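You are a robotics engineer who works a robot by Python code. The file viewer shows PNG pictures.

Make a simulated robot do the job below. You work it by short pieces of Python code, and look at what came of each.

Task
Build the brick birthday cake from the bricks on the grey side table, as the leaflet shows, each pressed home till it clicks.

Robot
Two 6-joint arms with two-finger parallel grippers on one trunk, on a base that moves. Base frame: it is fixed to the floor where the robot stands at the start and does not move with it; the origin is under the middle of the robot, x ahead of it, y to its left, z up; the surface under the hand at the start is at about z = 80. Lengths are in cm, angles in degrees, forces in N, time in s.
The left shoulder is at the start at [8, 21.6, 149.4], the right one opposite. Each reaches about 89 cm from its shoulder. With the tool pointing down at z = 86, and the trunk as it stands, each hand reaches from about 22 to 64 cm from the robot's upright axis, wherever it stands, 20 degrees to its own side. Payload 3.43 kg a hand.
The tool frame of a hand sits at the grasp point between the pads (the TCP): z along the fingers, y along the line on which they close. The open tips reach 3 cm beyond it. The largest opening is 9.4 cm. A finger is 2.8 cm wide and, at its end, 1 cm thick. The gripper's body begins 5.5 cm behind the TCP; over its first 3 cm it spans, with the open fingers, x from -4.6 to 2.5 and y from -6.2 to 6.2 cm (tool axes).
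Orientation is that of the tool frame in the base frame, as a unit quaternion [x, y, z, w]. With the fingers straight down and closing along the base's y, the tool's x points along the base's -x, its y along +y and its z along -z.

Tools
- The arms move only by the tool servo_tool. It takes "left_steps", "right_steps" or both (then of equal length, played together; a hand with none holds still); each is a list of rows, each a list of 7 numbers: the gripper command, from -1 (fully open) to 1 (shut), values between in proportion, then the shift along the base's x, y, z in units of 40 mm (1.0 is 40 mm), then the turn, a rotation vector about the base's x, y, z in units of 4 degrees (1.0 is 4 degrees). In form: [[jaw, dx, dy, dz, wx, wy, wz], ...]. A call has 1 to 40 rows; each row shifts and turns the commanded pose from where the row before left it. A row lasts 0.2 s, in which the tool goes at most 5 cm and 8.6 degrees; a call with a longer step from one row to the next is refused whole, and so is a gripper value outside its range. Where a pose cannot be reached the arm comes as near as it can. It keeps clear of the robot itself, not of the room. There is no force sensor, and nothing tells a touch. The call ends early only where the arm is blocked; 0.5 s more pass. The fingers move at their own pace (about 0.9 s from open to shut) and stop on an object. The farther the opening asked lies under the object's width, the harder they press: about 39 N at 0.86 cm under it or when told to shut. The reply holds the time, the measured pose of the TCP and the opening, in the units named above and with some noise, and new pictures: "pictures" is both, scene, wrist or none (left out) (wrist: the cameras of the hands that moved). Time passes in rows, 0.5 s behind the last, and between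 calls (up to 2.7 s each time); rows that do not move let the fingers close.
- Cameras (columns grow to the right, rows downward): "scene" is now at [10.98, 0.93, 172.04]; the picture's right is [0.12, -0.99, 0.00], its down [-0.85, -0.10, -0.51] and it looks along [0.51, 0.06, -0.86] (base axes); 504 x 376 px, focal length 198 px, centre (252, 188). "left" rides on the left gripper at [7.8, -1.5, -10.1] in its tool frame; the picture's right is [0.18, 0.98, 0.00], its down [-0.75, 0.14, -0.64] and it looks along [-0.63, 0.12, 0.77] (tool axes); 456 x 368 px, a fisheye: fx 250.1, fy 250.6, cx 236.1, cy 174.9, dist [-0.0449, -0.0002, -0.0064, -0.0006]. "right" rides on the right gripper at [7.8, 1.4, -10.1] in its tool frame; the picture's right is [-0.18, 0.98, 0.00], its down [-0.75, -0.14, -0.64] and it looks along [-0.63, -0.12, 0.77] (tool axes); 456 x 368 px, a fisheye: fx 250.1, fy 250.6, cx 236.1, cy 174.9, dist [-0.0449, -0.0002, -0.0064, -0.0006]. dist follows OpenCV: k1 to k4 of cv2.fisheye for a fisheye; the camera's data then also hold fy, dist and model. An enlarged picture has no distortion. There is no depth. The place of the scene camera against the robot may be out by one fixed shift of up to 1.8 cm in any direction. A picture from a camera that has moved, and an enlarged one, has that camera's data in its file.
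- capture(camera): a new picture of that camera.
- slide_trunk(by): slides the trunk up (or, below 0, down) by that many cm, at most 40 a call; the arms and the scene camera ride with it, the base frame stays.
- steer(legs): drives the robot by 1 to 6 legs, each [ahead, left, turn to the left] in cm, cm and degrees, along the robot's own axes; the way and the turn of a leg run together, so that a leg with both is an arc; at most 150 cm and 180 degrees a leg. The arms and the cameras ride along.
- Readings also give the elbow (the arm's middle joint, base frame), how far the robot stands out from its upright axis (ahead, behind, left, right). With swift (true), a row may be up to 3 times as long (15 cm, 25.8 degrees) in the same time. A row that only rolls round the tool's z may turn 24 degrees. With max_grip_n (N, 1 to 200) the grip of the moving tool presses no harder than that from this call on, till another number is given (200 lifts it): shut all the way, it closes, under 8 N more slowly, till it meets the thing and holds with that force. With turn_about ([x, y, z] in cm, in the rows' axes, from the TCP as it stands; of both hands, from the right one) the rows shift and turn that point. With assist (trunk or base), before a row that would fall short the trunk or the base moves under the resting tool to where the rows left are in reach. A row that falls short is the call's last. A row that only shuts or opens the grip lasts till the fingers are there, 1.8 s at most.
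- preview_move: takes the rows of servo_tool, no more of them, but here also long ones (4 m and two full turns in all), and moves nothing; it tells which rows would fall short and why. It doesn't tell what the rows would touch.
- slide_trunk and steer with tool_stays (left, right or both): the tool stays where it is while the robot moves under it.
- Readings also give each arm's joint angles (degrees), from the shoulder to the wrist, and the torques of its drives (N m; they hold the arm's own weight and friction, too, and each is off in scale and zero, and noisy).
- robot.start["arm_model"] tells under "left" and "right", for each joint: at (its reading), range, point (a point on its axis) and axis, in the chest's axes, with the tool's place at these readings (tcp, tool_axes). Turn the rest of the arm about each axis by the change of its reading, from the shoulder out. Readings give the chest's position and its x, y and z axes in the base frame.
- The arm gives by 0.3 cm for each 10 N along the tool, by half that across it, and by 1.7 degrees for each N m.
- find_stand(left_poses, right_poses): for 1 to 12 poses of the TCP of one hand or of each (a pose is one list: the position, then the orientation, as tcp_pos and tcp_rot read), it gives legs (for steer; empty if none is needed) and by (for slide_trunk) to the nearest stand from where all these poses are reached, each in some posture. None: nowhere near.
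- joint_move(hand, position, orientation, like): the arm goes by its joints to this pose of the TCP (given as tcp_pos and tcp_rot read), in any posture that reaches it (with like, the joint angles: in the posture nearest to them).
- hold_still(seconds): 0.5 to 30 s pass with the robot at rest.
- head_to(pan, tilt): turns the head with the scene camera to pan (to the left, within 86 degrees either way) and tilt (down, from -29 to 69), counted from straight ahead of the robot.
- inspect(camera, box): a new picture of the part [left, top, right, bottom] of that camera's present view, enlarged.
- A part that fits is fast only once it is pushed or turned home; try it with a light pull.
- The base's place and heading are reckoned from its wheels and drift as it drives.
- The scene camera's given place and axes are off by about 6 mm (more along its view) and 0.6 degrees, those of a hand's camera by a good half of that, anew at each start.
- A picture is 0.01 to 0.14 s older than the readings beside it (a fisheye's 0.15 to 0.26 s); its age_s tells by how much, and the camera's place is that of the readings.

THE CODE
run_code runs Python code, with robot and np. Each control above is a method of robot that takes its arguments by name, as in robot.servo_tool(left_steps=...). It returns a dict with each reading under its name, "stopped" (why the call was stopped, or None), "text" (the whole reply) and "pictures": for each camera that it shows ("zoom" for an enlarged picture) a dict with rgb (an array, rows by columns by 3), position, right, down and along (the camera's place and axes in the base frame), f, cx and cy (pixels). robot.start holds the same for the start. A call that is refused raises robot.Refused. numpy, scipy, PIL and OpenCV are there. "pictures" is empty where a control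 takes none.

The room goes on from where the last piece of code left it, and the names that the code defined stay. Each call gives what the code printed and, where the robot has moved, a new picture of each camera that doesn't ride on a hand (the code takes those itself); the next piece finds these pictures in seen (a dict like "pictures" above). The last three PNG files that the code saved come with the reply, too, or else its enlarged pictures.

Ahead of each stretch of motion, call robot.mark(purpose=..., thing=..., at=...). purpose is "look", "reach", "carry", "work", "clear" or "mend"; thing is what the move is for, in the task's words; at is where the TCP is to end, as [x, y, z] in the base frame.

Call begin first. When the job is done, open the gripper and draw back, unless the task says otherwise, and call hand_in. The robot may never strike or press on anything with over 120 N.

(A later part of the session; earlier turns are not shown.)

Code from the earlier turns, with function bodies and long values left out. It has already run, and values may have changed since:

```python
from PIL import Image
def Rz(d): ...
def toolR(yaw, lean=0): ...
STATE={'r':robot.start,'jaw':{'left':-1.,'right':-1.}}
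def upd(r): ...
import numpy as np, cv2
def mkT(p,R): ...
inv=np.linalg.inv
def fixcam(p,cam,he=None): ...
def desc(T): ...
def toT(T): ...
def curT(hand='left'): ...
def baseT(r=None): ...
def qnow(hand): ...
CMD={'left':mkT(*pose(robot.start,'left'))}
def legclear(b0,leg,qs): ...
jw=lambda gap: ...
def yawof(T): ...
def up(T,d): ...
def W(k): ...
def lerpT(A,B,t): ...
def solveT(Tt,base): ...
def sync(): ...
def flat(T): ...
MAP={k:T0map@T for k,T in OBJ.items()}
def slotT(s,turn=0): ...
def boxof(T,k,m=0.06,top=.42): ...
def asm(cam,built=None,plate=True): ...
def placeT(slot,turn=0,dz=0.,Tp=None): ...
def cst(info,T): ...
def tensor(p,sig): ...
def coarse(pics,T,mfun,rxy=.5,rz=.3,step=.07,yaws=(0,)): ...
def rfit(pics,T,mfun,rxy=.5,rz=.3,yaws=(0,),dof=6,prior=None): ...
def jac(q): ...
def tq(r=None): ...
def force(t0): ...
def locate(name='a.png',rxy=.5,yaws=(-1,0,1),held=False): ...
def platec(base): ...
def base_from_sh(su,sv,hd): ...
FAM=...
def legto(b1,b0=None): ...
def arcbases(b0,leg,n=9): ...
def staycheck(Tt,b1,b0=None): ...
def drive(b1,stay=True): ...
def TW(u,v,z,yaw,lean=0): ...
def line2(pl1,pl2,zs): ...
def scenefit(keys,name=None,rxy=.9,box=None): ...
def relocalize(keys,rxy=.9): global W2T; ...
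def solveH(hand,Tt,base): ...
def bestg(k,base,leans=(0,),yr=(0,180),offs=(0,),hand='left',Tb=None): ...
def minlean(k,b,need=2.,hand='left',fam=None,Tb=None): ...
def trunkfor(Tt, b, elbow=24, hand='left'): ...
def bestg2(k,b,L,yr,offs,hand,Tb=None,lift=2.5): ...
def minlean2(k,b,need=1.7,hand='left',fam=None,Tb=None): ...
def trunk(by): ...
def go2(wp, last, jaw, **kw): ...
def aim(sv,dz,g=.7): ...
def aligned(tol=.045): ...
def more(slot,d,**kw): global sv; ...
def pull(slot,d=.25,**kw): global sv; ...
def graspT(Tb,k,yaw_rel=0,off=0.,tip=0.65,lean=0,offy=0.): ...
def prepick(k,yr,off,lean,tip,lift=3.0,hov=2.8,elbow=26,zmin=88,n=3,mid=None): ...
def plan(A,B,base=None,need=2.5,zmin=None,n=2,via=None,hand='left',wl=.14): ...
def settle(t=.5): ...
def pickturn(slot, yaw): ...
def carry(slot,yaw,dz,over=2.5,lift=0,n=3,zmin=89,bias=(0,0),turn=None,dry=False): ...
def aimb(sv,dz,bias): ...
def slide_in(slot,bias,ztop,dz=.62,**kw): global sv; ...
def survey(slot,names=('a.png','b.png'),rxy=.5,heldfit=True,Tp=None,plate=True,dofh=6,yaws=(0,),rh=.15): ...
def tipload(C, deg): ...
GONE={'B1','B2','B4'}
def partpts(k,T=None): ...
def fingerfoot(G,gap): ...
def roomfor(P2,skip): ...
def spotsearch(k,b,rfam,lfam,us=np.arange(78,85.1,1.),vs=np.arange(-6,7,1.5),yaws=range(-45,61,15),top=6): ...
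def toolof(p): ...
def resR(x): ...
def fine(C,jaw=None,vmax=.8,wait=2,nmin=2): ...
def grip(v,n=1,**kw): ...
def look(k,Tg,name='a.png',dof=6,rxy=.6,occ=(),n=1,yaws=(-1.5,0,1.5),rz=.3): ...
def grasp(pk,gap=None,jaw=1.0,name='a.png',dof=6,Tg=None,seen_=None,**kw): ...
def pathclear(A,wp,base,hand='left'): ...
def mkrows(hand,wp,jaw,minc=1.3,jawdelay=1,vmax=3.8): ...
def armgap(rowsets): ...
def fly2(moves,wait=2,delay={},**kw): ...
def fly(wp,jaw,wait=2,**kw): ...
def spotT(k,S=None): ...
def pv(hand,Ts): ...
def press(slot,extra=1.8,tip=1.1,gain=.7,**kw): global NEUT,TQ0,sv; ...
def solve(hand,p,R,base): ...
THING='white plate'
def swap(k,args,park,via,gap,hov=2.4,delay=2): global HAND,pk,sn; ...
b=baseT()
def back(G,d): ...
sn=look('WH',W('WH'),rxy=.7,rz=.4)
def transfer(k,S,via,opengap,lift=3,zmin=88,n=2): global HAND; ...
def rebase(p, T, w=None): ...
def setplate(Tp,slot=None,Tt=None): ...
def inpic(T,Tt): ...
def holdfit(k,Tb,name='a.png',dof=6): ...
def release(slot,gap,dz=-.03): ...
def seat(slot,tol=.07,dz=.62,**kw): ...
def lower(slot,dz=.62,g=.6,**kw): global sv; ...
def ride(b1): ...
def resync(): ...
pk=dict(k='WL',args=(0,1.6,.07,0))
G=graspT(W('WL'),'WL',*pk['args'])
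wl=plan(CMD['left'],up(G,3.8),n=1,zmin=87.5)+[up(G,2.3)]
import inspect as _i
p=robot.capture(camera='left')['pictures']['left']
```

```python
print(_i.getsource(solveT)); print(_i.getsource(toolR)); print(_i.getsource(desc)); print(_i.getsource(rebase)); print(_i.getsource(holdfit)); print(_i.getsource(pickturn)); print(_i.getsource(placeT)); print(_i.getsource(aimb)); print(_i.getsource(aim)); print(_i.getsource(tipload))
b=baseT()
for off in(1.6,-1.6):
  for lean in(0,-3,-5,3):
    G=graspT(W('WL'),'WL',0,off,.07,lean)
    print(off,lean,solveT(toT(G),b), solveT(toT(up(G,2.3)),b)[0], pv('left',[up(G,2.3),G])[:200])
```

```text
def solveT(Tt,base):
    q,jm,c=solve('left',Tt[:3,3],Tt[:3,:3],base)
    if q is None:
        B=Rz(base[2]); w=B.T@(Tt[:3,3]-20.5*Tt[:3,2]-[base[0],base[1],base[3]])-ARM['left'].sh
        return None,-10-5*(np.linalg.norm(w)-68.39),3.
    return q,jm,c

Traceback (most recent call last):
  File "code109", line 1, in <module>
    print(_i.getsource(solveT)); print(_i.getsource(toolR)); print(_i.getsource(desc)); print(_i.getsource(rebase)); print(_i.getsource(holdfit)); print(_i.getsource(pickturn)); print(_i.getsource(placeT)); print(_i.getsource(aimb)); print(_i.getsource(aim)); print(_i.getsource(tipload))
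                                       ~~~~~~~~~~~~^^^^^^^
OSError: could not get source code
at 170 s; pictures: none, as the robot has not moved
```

```python
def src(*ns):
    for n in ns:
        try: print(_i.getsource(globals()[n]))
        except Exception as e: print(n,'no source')
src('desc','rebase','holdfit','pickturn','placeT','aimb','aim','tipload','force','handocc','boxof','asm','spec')
b=baseT()
for off in(1.6,-1.6):
  for lean in(0,-3,-5,3):
    G=graspT(W('WL'),'WL',0,off,.07,lean)
    print(off,lean,solveT(toT(G),b), solveT(toT(up(G,2.3)),b)[0], pv('left',[up(G,2.3),G])[:200])
```

```text
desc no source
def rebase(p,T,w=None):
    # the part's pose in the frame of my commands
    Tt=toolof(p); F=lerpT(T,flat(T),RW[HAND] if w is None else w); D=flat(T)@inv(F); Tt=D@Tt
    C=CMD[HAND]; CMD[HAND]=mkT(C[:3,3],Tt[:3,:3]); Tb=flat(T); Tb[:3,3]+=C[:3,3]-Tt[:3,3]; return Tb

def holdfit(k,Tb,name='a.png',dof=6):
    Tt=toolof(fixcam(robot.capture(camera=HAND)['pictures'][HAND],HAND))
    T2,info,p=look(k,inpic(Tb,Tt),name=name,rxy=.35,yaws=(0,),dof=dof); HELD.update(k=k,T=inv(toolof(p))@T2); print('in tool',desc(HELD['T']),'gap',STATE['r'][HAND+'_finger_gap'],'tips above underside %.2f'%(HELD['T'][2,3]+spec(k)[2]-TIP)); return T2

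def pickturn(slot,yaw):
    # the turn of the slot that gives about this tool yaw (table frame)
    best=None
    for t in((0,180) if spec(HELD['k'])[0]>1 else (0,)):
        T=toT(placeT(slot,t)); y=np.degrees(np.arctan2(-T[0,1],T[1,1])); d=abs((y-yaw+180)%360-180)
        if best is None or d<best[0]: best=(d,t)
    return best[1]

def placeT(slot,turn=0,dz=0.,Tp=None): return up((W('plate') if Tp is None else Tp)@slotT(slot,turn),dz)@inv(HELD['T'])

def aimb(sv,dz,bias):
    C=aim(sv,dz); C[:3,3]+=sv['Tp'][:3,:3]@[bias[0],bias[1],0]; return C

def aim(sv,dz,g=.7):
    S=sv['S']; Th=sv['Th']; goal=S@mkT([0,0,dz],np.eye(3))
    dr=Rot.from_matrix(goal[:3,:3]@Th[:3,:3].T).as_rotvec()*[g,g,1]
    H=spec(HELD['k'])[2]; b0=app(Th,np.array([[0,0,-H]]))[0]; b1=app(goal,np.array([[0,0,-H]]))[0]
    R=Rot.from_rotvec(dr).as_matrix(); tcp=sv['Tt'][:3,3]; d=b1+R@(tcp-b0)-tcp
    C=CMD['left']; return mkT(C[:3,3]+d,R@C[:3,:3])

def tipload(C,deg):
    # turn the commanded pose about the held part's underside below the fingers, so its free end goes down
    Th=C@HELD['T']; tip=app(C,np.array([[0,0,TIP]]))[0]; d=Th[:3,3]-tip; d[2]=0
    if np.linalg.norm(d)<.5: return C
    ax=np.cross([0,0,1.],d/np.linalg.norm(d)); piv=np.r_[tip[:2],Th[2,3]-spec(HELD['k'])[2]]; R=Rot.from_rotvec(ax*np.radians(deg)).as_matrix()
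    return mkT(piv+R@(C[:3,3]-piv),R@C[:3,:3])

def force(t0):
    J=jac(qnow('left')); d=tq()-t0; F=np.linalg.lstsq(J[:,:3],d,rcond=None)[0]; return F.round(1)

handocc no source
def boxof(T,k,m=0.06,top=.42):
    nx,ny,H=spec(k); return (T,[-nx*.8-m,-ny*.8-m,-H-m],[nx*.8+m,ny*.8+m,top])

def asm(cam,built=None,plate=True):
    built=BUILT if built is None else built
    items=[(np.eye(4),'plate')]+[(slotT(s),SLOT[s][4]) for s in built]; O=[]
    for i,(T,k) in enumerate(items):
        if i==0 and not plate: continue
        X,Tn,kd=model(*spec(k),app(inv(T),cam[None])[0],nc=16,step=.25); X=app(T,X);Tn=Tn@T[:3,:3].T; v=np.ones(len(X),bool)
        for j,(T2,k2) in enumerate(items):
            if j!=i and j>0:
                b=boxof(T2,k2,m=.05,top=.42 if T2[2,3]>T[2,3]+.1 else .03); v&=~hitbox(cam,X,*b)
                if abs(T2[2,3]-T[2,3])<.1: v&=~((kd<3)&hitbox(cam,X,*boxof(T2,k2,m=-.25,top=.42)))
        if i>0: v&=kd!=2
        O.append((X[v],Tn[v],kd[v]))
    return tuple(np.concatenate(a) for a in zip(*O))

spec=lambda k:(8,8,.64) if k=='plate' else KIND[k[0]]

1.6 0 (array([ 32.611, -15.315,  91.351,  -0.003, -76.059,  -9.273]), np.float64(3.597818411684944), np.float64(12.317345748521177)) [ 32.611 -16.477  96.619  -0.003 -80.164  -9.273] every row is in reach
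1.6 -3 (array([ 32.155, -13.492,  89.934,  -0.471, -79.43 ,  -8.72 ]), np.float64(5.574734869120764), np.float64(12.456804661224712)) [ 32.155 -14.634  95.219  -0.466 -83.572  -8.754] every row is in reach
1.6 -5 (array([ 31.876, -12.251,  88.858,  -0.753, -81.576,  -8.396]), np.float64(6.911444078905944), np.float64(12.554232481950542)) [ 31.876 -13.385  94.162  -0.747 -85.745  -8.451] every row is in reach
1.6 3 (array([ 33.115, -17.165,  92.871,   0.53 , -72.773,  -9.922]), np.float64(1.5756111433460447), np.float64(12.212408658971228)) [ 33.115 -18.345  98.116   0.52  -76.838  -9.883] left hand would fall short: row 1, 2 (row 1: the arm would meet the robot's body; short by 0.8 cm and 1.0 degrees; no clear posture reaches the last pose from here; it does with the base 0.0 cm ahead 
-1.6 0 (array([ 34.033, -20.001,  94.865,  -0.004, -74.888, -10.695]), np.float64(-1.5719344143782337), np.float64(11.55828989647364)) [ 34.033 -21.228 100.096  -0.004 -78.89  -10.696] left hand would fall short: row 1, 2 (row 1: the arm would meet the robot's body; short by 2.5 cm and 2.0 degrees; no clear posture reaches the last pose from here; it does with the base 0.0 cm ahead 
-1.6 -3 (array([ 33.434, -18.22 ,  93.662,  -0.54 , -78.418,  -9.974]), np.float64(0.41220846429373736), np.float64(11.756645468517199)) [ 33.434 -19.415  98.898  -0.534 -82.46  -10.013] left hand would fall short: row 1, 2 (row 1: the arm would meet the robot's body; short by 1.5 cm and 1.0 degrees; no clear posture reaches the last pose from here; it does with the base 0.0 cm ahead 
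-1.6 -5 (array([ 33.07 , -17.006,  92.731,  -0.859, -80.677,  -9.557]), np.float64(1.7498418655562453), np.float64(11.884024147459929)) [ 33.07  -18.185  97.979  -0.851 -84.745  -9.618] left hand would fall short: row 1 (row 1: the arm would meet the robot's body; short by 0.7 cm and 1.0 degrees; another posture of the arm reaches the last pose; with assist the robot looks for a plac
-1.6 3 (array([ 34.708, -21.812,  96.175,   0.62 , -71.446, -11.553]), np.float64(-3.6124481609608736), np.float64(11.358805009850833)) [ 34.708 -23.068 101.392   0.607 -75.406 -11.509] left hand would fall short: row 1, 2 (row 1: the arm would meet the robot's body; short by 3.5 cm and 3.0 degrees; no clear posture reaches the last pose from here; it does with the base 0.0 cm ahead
at 170 s; pictures: scene
```

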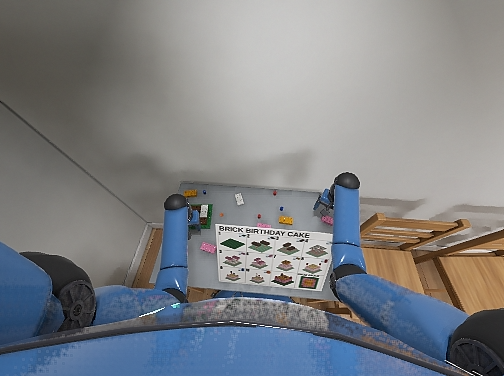

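```python
HAND='left'; THING='white plate'
pk=dict(k='WL',args=(0,1.6,.06,-1.5)); G=graspT(W('WL'),'WL',*pk['args'])
wp=plan(CMD['left'],up(G,3.6),n=1,zmin=88)+[up(G,2.3)]
print([toT(T)[:3,3].round(1) for T in wp],pathclear(CMD['left'],wp,baseT()))
robot.mark(purpose='reach',thing=THING,at=list(G[:3,3]))
fly(wp,jw(4.6))
sn=look('WL',W('WL'),rxy=.8); print('rel to tool',desc(inv(toolof(sn[2]))@sn[0]))
```

```text
[array([58.5, 31.6, 88. ]), array([52. , 34.2, 86.6]), array([52. , 34.2, 85.3])] (5, np.float64(3.4), np.float64(9.0))
left 6 rows, minclear 9.0
arm gap 30.7
left t 171.4  tcp [49.25 38.52 85.38] err [ 0.26 -0.08  0.07] [-0.25  0.09  0.09] gap 4.6 q [ 32.3 -15.5  95.9  -0.1 -82.   -8.9] chest z 150.72
WL pos [47.673 37.805 80.568] yaw 26.76 up [ 0.04 -0.06] | shift [ 0.18 -0.04  0.2 ] med 0.003 inl 0.96 n 458
rel to tool pos [1.584 0.158 4.957] yaw -179.99 up [ 1.64 -0.17]
at 171 s; pictures: scene, a.png
```

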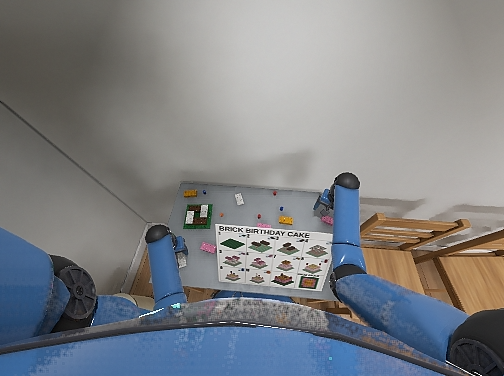

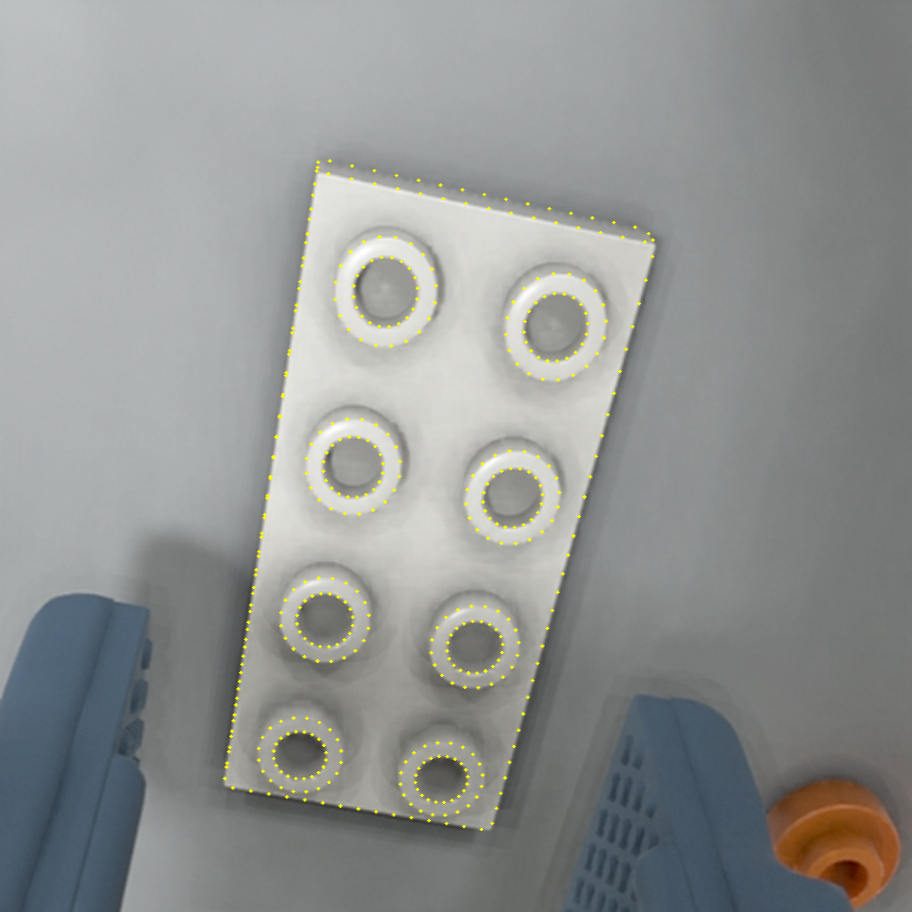

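```python
T,info,p=look('fL',W('fL'),name='b.png',dof=2,rxy=1.2)
rel=inv(toolof(p))@T; print('fL in tool',rel[:3,3].round(2))
assert abs(rel[1,3])>4.8
Th=grasp(pk,seen_=sn)
```

```text
fL pos [47.669 44.26  80.418] yaw 4.79 up [0. 0.] | shift [ 0.42 -0.02  0.05] med 0.002 inl 0.92 n 13
fL in tool [-1.32  5.92  5.01]
to go [-0.1   0.11 -2.26]
fine t 172.3  tcp [49.32 38.64 83.05] err [ 0.43 -0.08  0.  ] [ 0.42  0.25 -0.06] gap 4.57 q [ 32.2 -14.4  90.7  -0.5 -77.7  -8.7] chest z 150.73
grip t 173.3  tcp [49.21 38.68 82.97] err [ 0.32 -0.04 -0.08] [ 0.19 -0.28  0.06] gap 3.07 q [ 32.7 -14.6  90.8  -0.2 -77.4  -9.3] chest z 150.72
WL pos [47.519 37.81  80.342] yaw 27.39 up [-0.2   0.13] | shift [-0.08 -0.06  0.03] med 0.003 inl 0.97 n 380
in tool pos [ 1.727 -0.018  2.655] yaw 179.43 up [1.29 0.17] gap 3.07 tips above underside 0.11
at 174 s; pictures: scene, b.png, a.png
```

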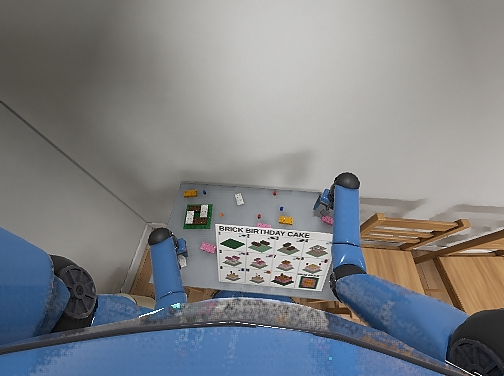

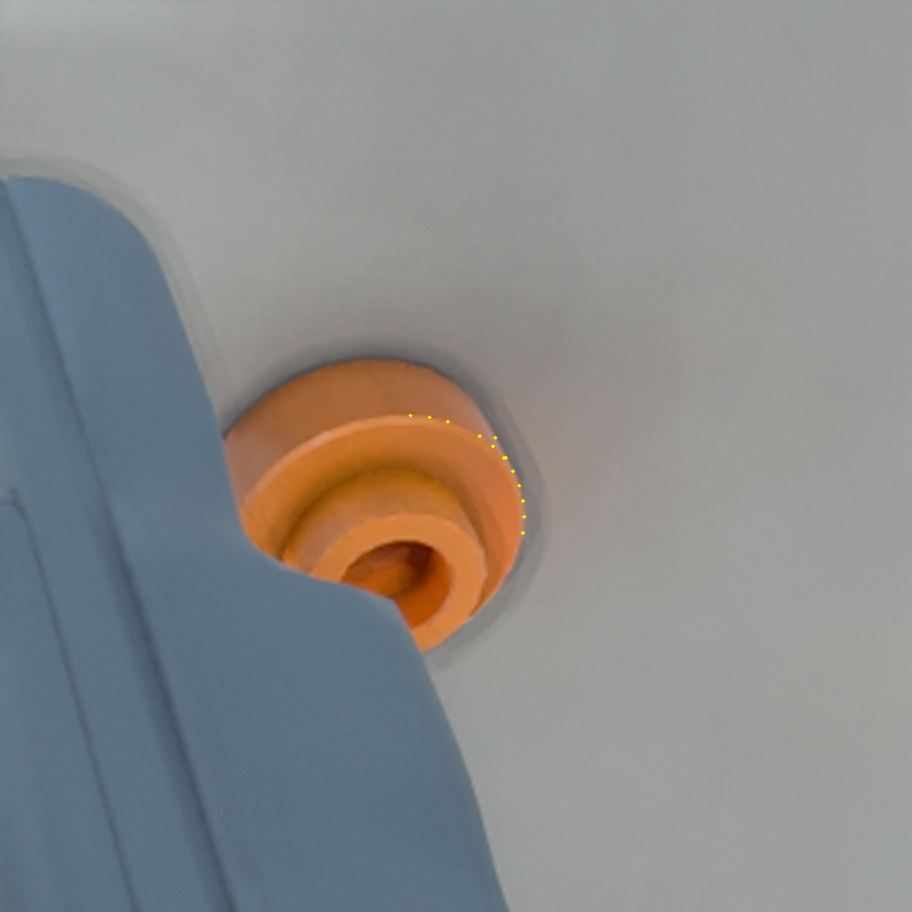

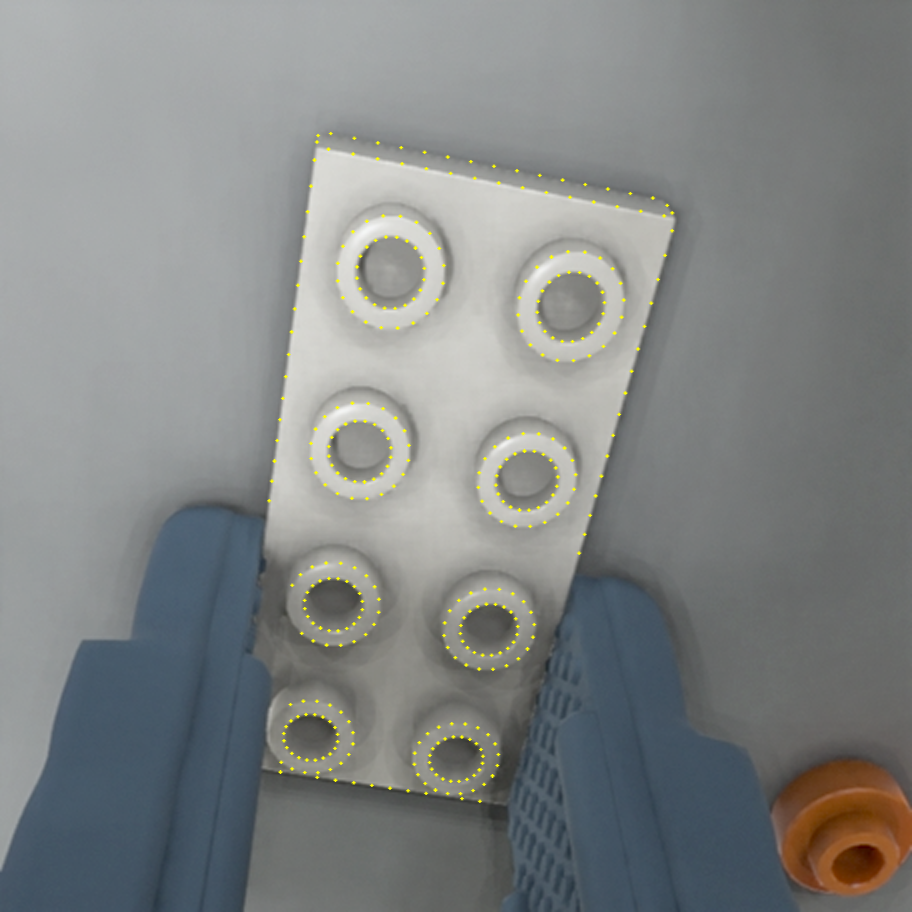

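```python
MAP['fL']=toT(flat(T)); MAP['fL'][2,3]=80.326; GONE.add('WL')
slot='white_near'; bias=(-.12,-.09)
carry(slot,95,2.4,over=1.2,lift=2.5,n=1,zmin=88.3,bias=bias)
sv=survey(slot,rxy=.7); print(sv['ok'])
```

```text
path (13, np.float64(3.2), np.float64(6.7)) [array([51.9, 34.3, 85.5]), array([60.1, 32.6, 88.3]), array([67.8, 30.8, 89.1]), array([67.8, 30.8, 87.9])] tool at plate [-3.31  0.1   7.58]
left 13 rows, minclear 6.8
arm gap 30.7
left t 176.9  tcp [65.31 36.32 88.02] err [ 0.27 -0.18  0.1 ] [ 0.15  0.11 -0.25] gap 3.07 q [ 15.8   4.1  81.1   1.1 -85.6  80. ] chest z 150.72
plate pos [68.303 36.959 80.366] yaw 10.30 up [ 0.2  -0.01] shift [-0.01 -0.03  0.03] med 0.008 inl 0.88 n 1523
held in tool pos [ 1.73  -0.008  2.629] yaw 179.37 up [ 1.27 -0.29] med 0.004 inl 0.98
HELD vs slot pos [-0.269 -0.024  2.395] yaw -0.35 up [-0.03 -0.26] | corners [2.4  2.39 2.4  2.39] | track [ 0.2  -0.19  0.01]
True
at 177 s; pictures: scene, a.png, b.png
```

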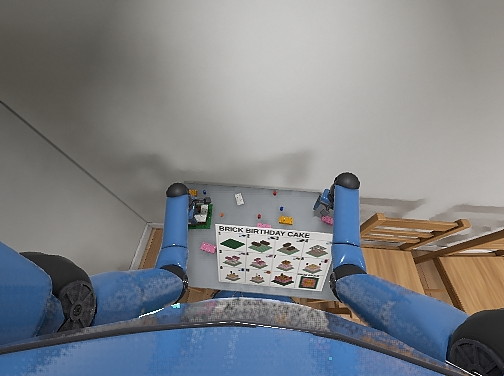

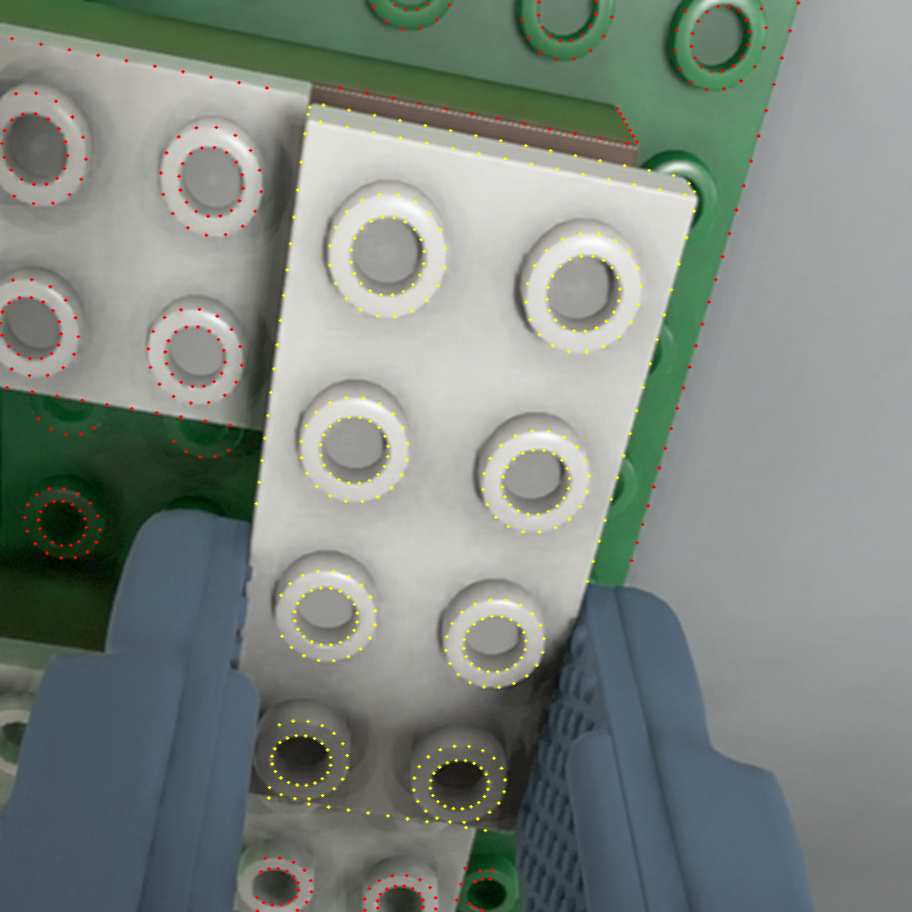

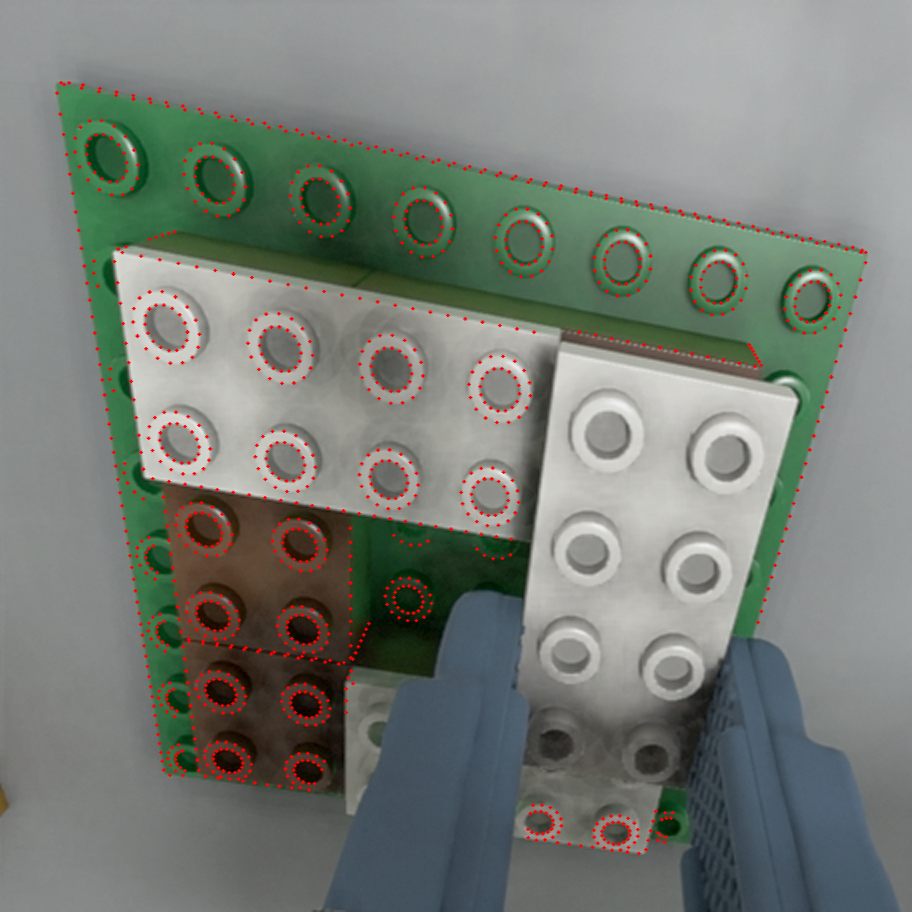

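```python
setplate(sv['Tp'],slot); slide_in(slot,(-.06,-.05),1.5,dz=.72); aligned(.07)
```

```text
fine t 178.4  tcp [65.24 36.8  86.35] err [0.3  0.04 0.11] [ 0.24  0.07 -0.27] gap 3.07 q [ 16.4   5.   76.9   1.1 -82.2  79.8] chest z 150.72
plate pos [68.295 37.048 80.372] yaw 10.26 up [ 0.23 -0.01] shift [ 0.19 -0.1   0.  ] med 0.008 inl 0.88 n 1538
held in tool pos [ 1.73  -0.007  2.63 ] yaw 179.39 up [ 1.3  -0.19] med 0.004 inl 0.96
HELD vs slot pos [ 0.119 -0.106  0.661] yaw 0.10 up [-0.06 -0.18] | corners [0.67 0.66 0.66 0.65] | track [ 0.29  0.03 -0.04]
stud errors [0.156 0.161]
at 178 s; pictures: scene, a.png
```

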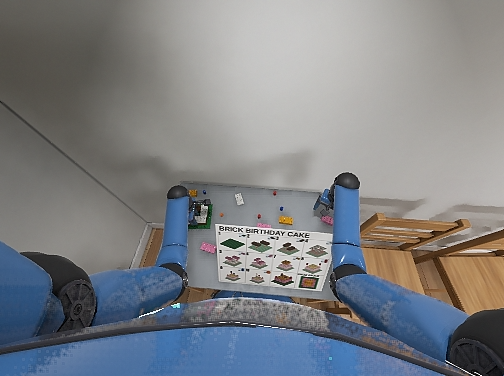

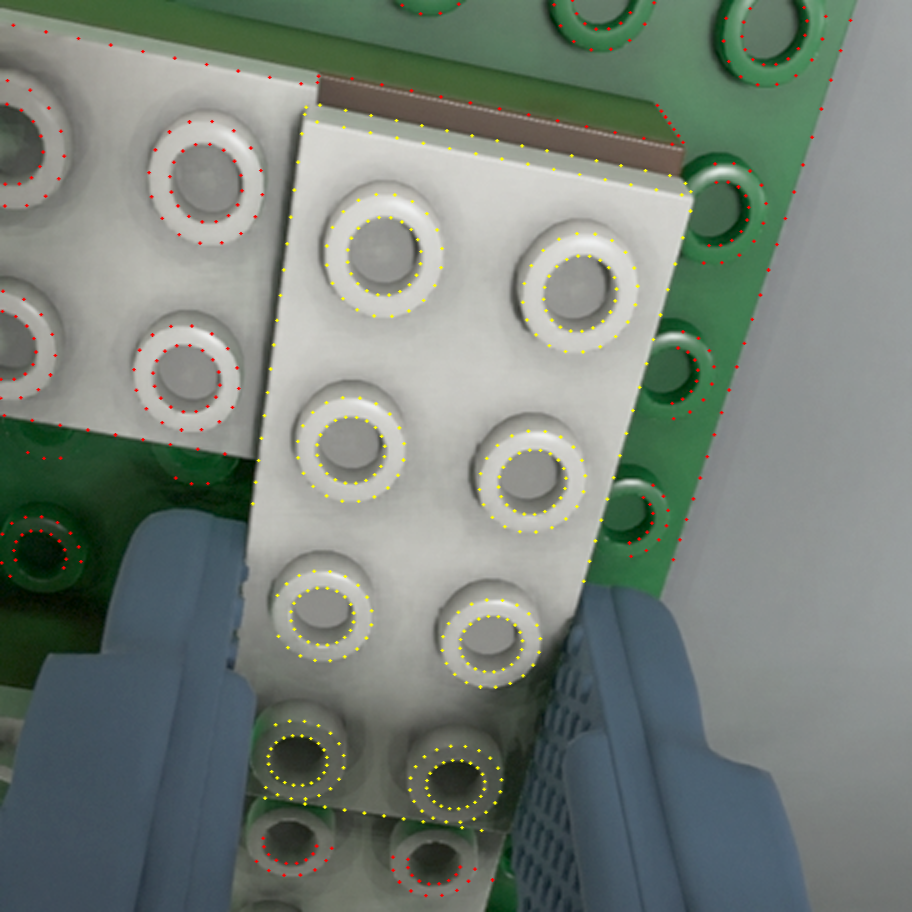

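```python
lower(slot,dz=.72,g=.75); aligned(.07)
```

```text
fine t 179.3  tcp [65.05 36.56 86.26] err [ 0.17 -0.1  -0.04] [ 0.17  0.24 -0.19] gap 3.07 q [ 16.2   4.8  77.2   1.1 -82.3  80. ] chest z 150.72
plate pos [68.154 36.951 80.385] yaw 10.35 up [ 0.2  -0.06] shift [ 0.14 -0.06 -0.04] med 0.009 inl 0.87 n 1477
held in tool pos [ 1.732 -0.008  2.624] yaw 179.39 up [ 1.25 -0.19] med 0.004 inl 0.97
HELD vs slot pos [0.011 0.034 0.691] yaw 0.10 up [-0.03 -0.21] | corners [0.7  0.69 0.7  0.68] | track [ 0.09 -0.1  -0.07]
stud errors [0.043 0.034]
at 179 s; pictures: scene, a.png
```

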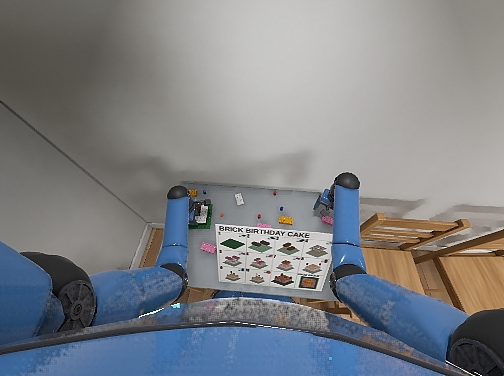

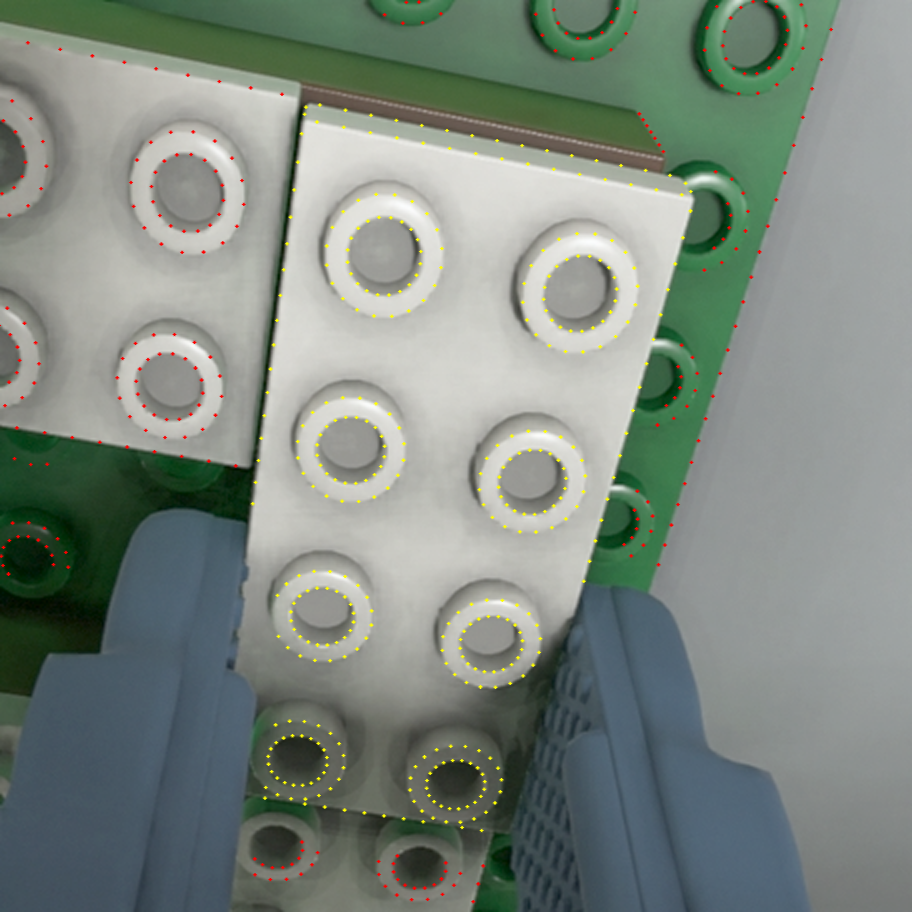

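```python
sv['rel'][:2,3]+=[.02,-.025]
press(slot,extra=1.8)
```

```text
fine t 181.0  tcp [65.21 36.55 85.97] err [ 0.31 -0.03  2.16] [ 0.27 -0.5   0.13] gap 3.07 q [ 15.7   5.4  75.2   0.2 -80.5  80.9] chest z 150.73
force [  8.2  -0.1 -46.7]
plate pos [68.323 36.955 80.431] yaw 10.25 up [ 0.11 -0.12] shift [ 0.25 -0.09 -0.03] med 0.008 inl 0.88 n 1451
held in tool pos [ 1.728 -0.001  2.566] yaw 179.61 up [ 0.32 -0.48] med 0.004 inl 0.98
HELD vs slot pos [-0.08   0.073  0.427] yaw 0.15 up [-0.05  0.04] | corners [0.43 0.43 0.42 0.43] | track [ 0.19 -0.16  2.17]
at 181 s; pictures: scene, a.png
```

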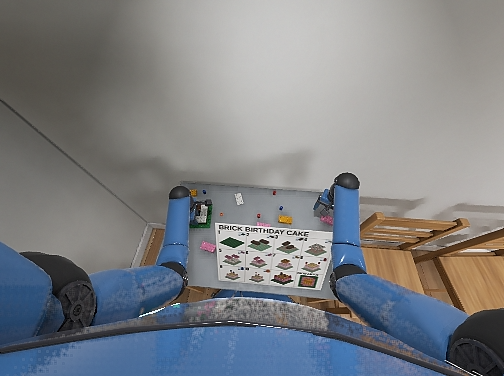

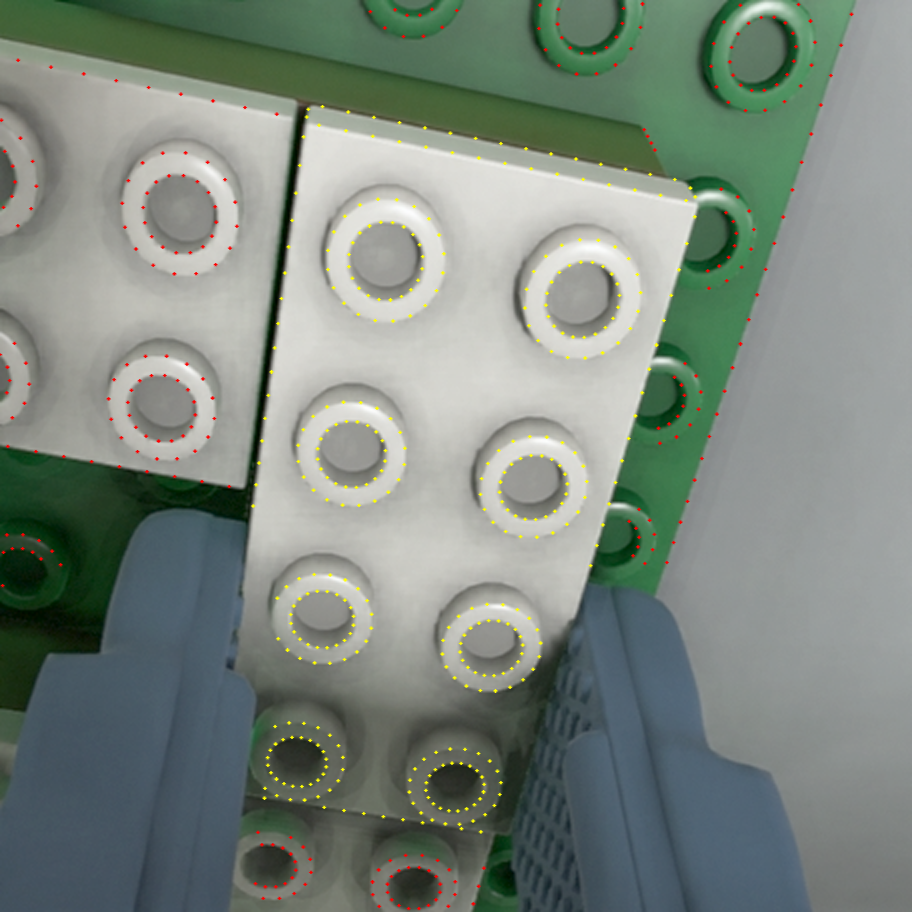

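```python
robot.mark(purpose='mend',thing=THING,at=list(NEUT[:3,3]))
C=tipload(up(NEUT,.47),.8); C2=C.copy(); C2[:3,3]+=sv['S'][:3,:3]@[.08,-.07,0]
fine([C,C2],vmax=.9)
sv=survey(slot,names=('a.png',),rxy=.35); setplate(sv['Tp'],slot); aligned(.06)
```

```text
fine t 182.3  tcp [65.26 36.6  86.16] err [ 0.31 -0.09  0.08] [ 0.28  0.1  -0.19] gap 3.07 q [ 15.8   4.7  77.    0.4 -81.6  80.5] chest z 150.67
plate pos [68.25  37.027 80.321] yaw 10.00 up [ 0.22 -0.05] shift [ 0.18 -0.02 -0.14] med 0.009 inl 0.88 n 1478
held in tool pos [ 1.723 -0.     2.567] yaw 179.66 up [ 0.28 -0.65] med 0.004 inl 0.96
HELD vs slot pos [-0.015 -0.036  0.516] yaw 0.02 up [ 0.13 -0.38] | corners [0.52 0.5  0.53 0.51] | track [ 0.18 -0.09 -0.12]
stud errors [0.035 0.037]
at 182 s; pictures: scene, a.png
```

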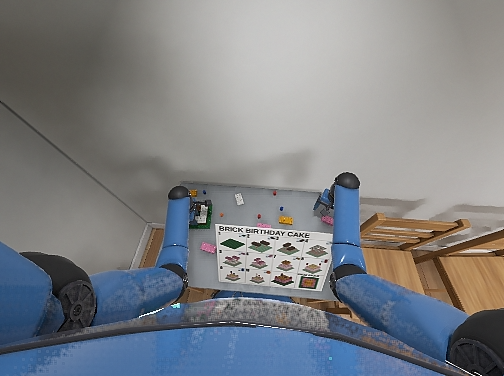

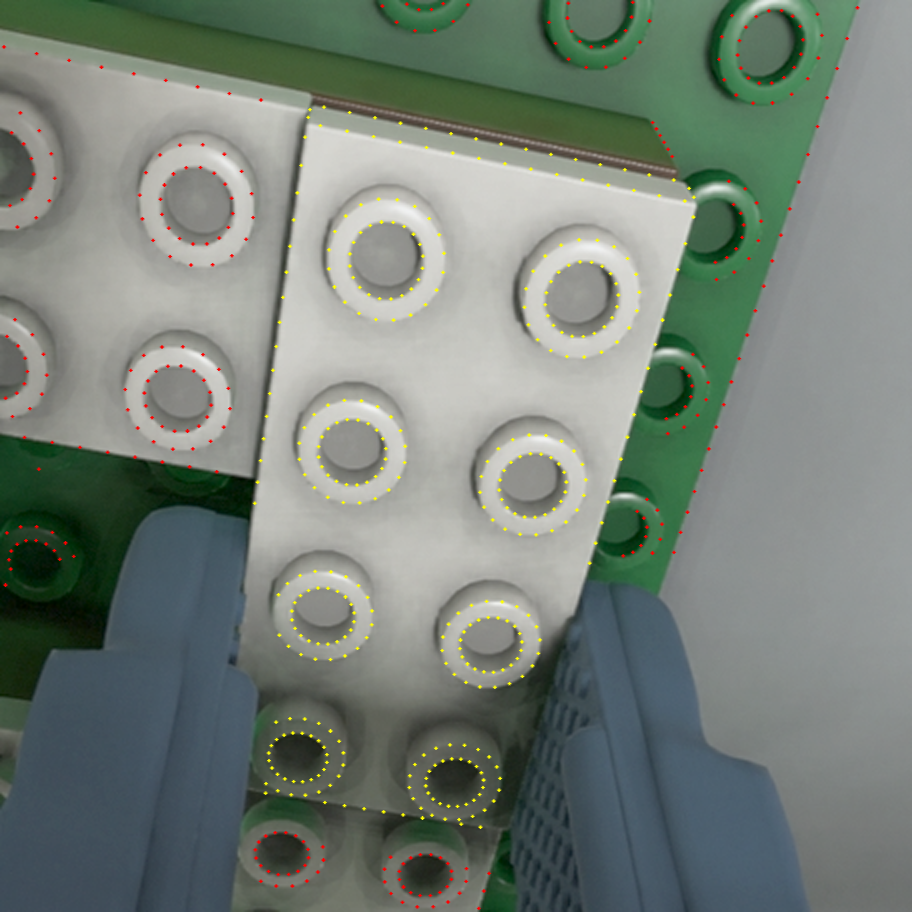

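```python
sv['rel'][:2,3]=[-.03,0.0]
press(slot,extra=1.8,tip=.8)
```

```text
fine t 184.0  tcp [65.21 36.63 85.54] err [ 0.25 -0.04  1.78] [-0.25 -0.26 -0.19] gap 3.07 q [ 15.7   5.7  74.1   0.1 -79.9  80.6] chest z 150.72
force [  8.6  -0.6 -41.7]
plate pos [68.279 37.07  80.468] yaw 10.05 up [ 0.18 -0.08] shift [ 0.2  -0.05  0.02] med 0.009 inl 0.89 n 1448
held in tool pos [1.715 0.007 2.572] yaw 179.71 up [ 0.12 -0.8 ] med 0.004 inl 0.97
HELD vs slot pos [ 0.002  0.004 -0.01 ] yaw -0.02 up [-0.04 -0.38] | corners [ 0.   -0.02 -0.   -0.02] | track [ 0.16 -0.04  1.83]
at 184 s; pictures: scene, a.png
```

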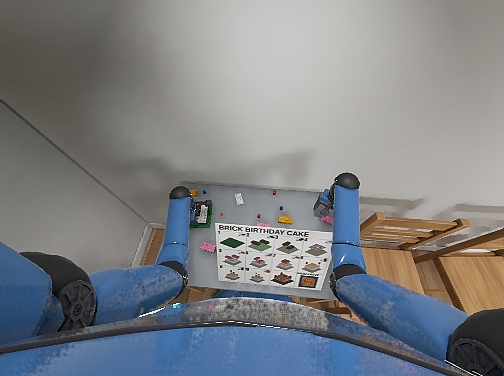

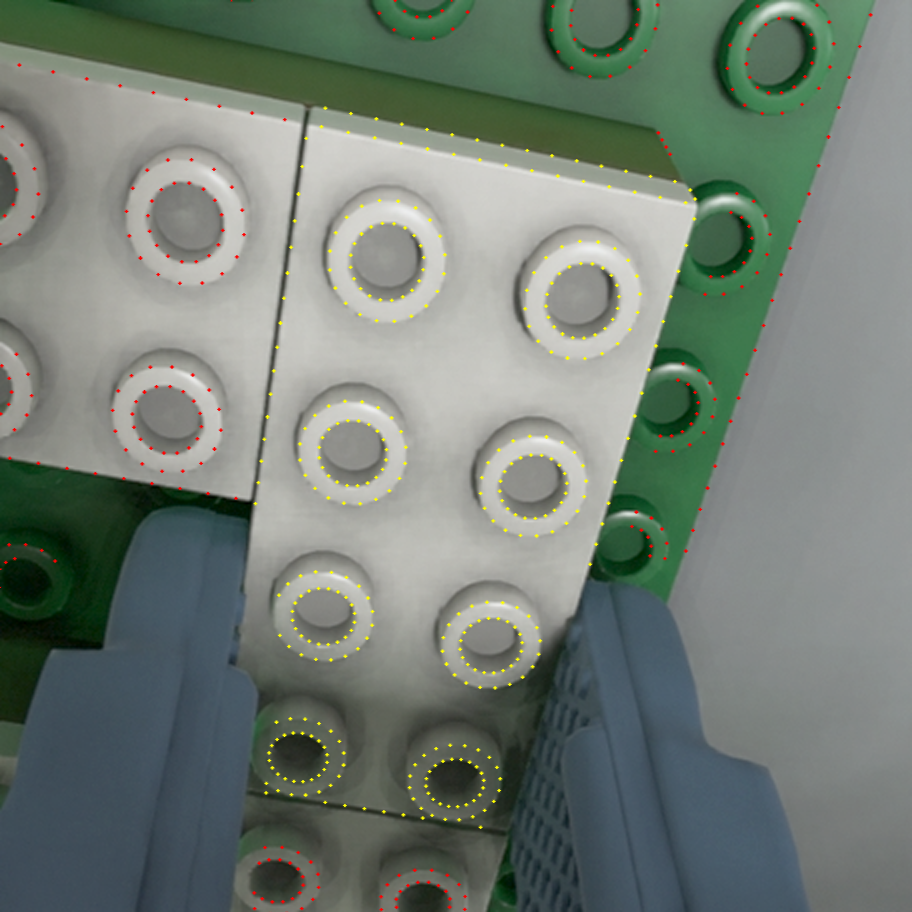

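```python
pull(slot)
```

```text
fine t 185.3  tcp [65.46 36.52 85.9 ] err [ 0.51 -0.19  0.09] [ 0.09  0.41 -0.19] gap 3.07 q [ 15.7   5.2  75.9   0.4 -81.4  80.6] chest z 150.65
force [1.1 0.3 0.8]
plate pos [68.39  36.967 80.545] yaw 9.97 up [0.65 0.49] shift [ 0.31 -0.15  0.1 ] med 0.009 inl 0.87 n 1459
held in tool pos [1.715 0.006 2.57 ] yaw 179.71 up [ 0.12 -0.81] med 0.003 inl 0.97
HELD vs slot pos [ 0.003  0.004 -0.002] yaw -0.03 up [-0.06 -0.47] | corners [ 0.01 -0.01  0.01 -0.02] | track [ 0.32 -0.13 -0.1 ]
at 185 s; pictures: scene, a.png
```

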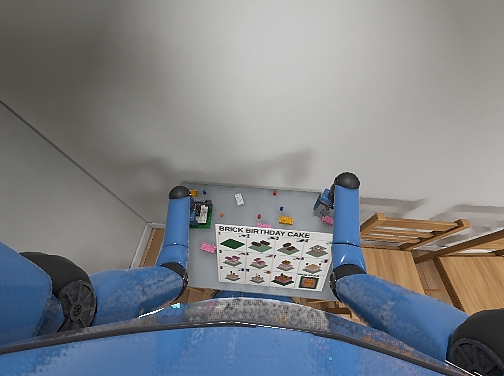

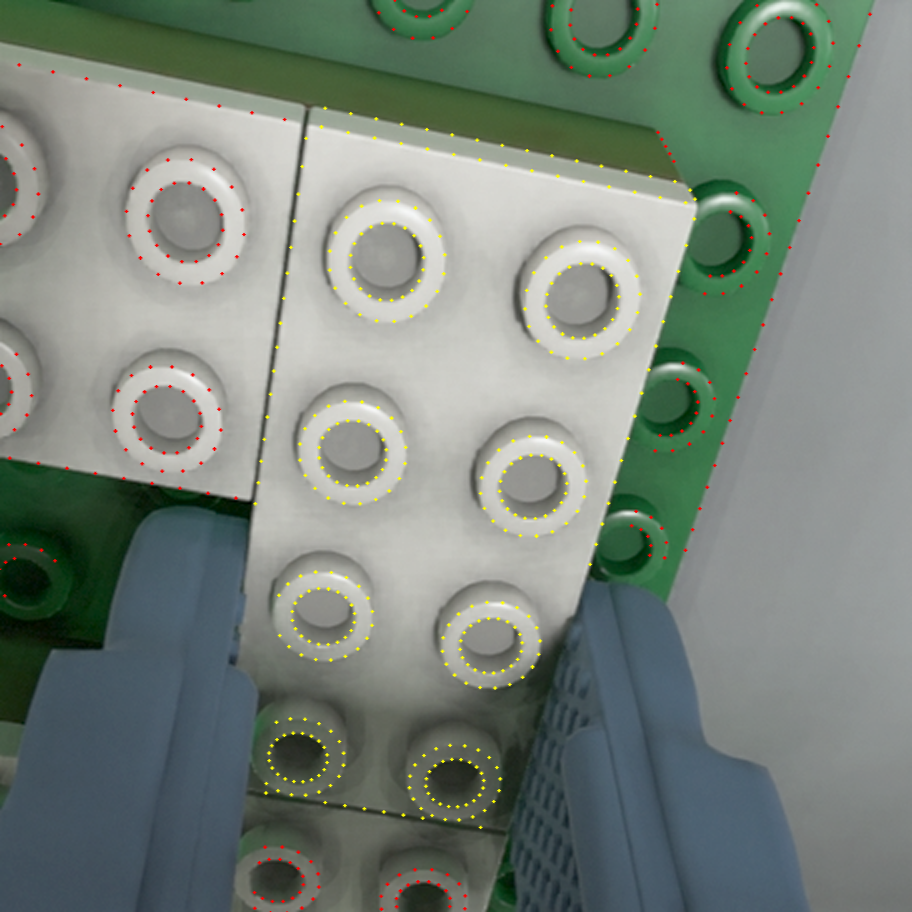

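```python
release(slot,4.2)
b=baseT(); print(b)
for lean in(0,2,4):
    G=graspT(W('WB'),'WB',0,-1.6,.06,lean); print(lean,solveT(toT(G),b),trunkfor(toT(G),b,24),trunkfor(toT(G),b,18))
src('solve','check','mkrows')
```

```text
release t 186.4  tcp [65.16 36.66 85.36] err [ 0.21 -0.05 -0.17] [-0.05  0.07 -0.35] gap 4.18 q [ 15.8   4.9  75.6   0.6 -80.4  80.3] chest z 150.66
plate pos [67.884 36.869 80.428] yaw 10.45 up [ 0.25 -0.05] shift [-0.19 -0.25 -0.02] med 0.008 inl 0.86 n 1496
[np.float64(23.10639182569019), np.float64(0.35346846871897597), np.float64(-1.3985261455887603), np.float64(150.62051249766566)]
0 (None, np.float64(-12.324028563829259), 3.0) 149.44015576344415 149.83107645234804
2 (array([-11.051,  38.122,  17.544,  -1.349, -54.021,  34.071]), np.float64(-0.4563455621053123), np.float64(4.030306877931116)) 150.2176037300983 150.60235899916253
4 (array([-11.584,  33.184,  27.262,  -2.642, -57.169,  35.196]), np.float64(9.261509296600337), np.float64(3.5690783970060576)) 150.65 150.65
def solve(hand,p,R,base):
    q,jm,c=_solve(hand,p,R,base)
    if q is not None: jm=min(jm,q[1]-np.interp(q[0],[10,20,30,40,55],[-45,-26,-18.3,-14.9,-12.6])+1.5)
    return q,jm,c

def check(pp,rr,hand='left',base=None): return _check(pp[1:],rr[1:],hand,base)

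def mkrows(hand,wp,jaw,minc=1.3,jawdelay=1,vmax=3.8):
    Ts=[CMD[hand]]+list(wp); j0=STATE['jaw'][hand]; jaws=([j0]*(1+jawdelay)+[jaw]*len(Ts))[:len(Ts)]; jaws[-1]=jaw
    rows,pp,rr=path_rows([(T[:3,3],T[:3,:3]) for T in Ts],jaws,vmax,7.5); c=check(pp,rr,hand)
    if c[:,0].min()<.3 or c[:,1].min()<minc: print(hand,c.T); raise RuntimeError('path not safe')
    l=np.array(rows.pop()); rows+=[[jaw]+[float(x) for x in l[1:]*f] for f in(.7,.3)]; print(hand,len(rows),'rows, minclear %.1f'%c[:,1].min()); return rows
at 186 s; pictures: scene, a.png
```

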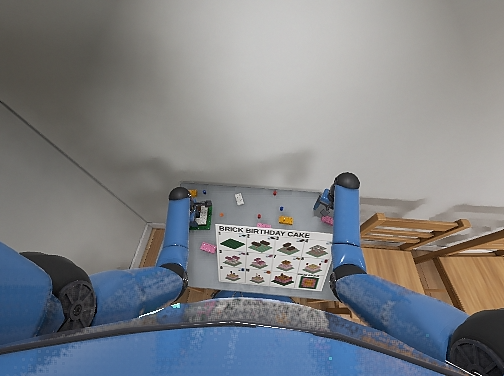

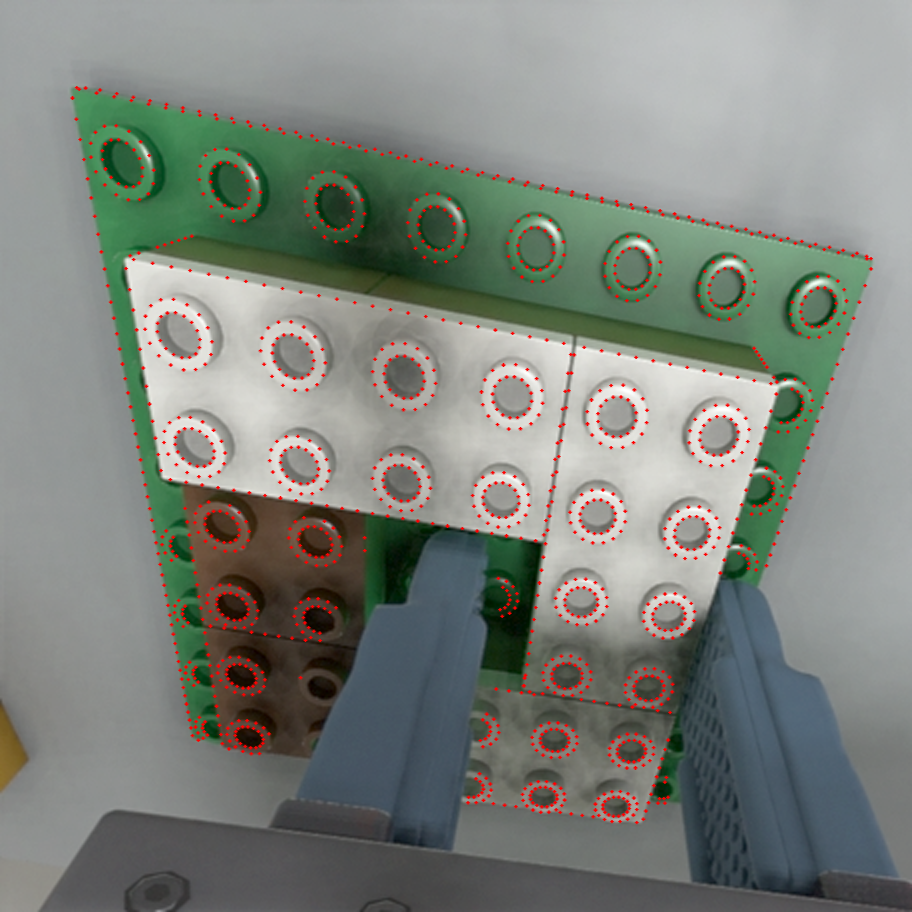

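```python
def goto(k,args,gap,lift=2.6,hov=2.3,n=2,zmin=88,via=None,dry=False,rxy=.8,dof=6,pre=1.3):
    global pk,sn
    pk=dict(k=k,args=args); G=graspT(W(k),k,*args); L=[up(CMD[HAND],lift)] if lift else []; A=L[0] if L else CMD[HAND]
    wp=L+plan(A,up(G,hov+pre),n=n,zmin=zmin,via=via,hand=HAND)+[up(G,hov)]
    print([toT(T)[:3,3].round(1) for T in wp],pathclear(CMD[HAND],wp,baseT(),HAND), pv(HAND,wp+[G])[:150])
    if dry: return wp
    robot.mark(purpose='reach',thing=THING,at=list(G[:3,3]))
    if L:
        # keep the jaws as they are till the tips are clear
        fly(wp,jw(gap),jawdelay=1)
    else: fly(wp,jw(gap))
    sn=look(k,W(k),rxy=rxy,dof=dof); print('rel to tool',desc(inv(toolof(sn[2]))@sn[0]))
goto('WB',(0,-1.58,.05,3.5),4.6,dry=True);
```

```text
[array([67.7, 31. , 88.1]), array([74. , 24.1, 88. ]), array([80.3, 17.3, 88. ]), array([80.5, 11.3, 86.6]), array([80.5, 11.3, 85.3])] (13, np.float64(22.3), np.float64(2.5)) every row is in reach
at 186 s; pictures: scene
```

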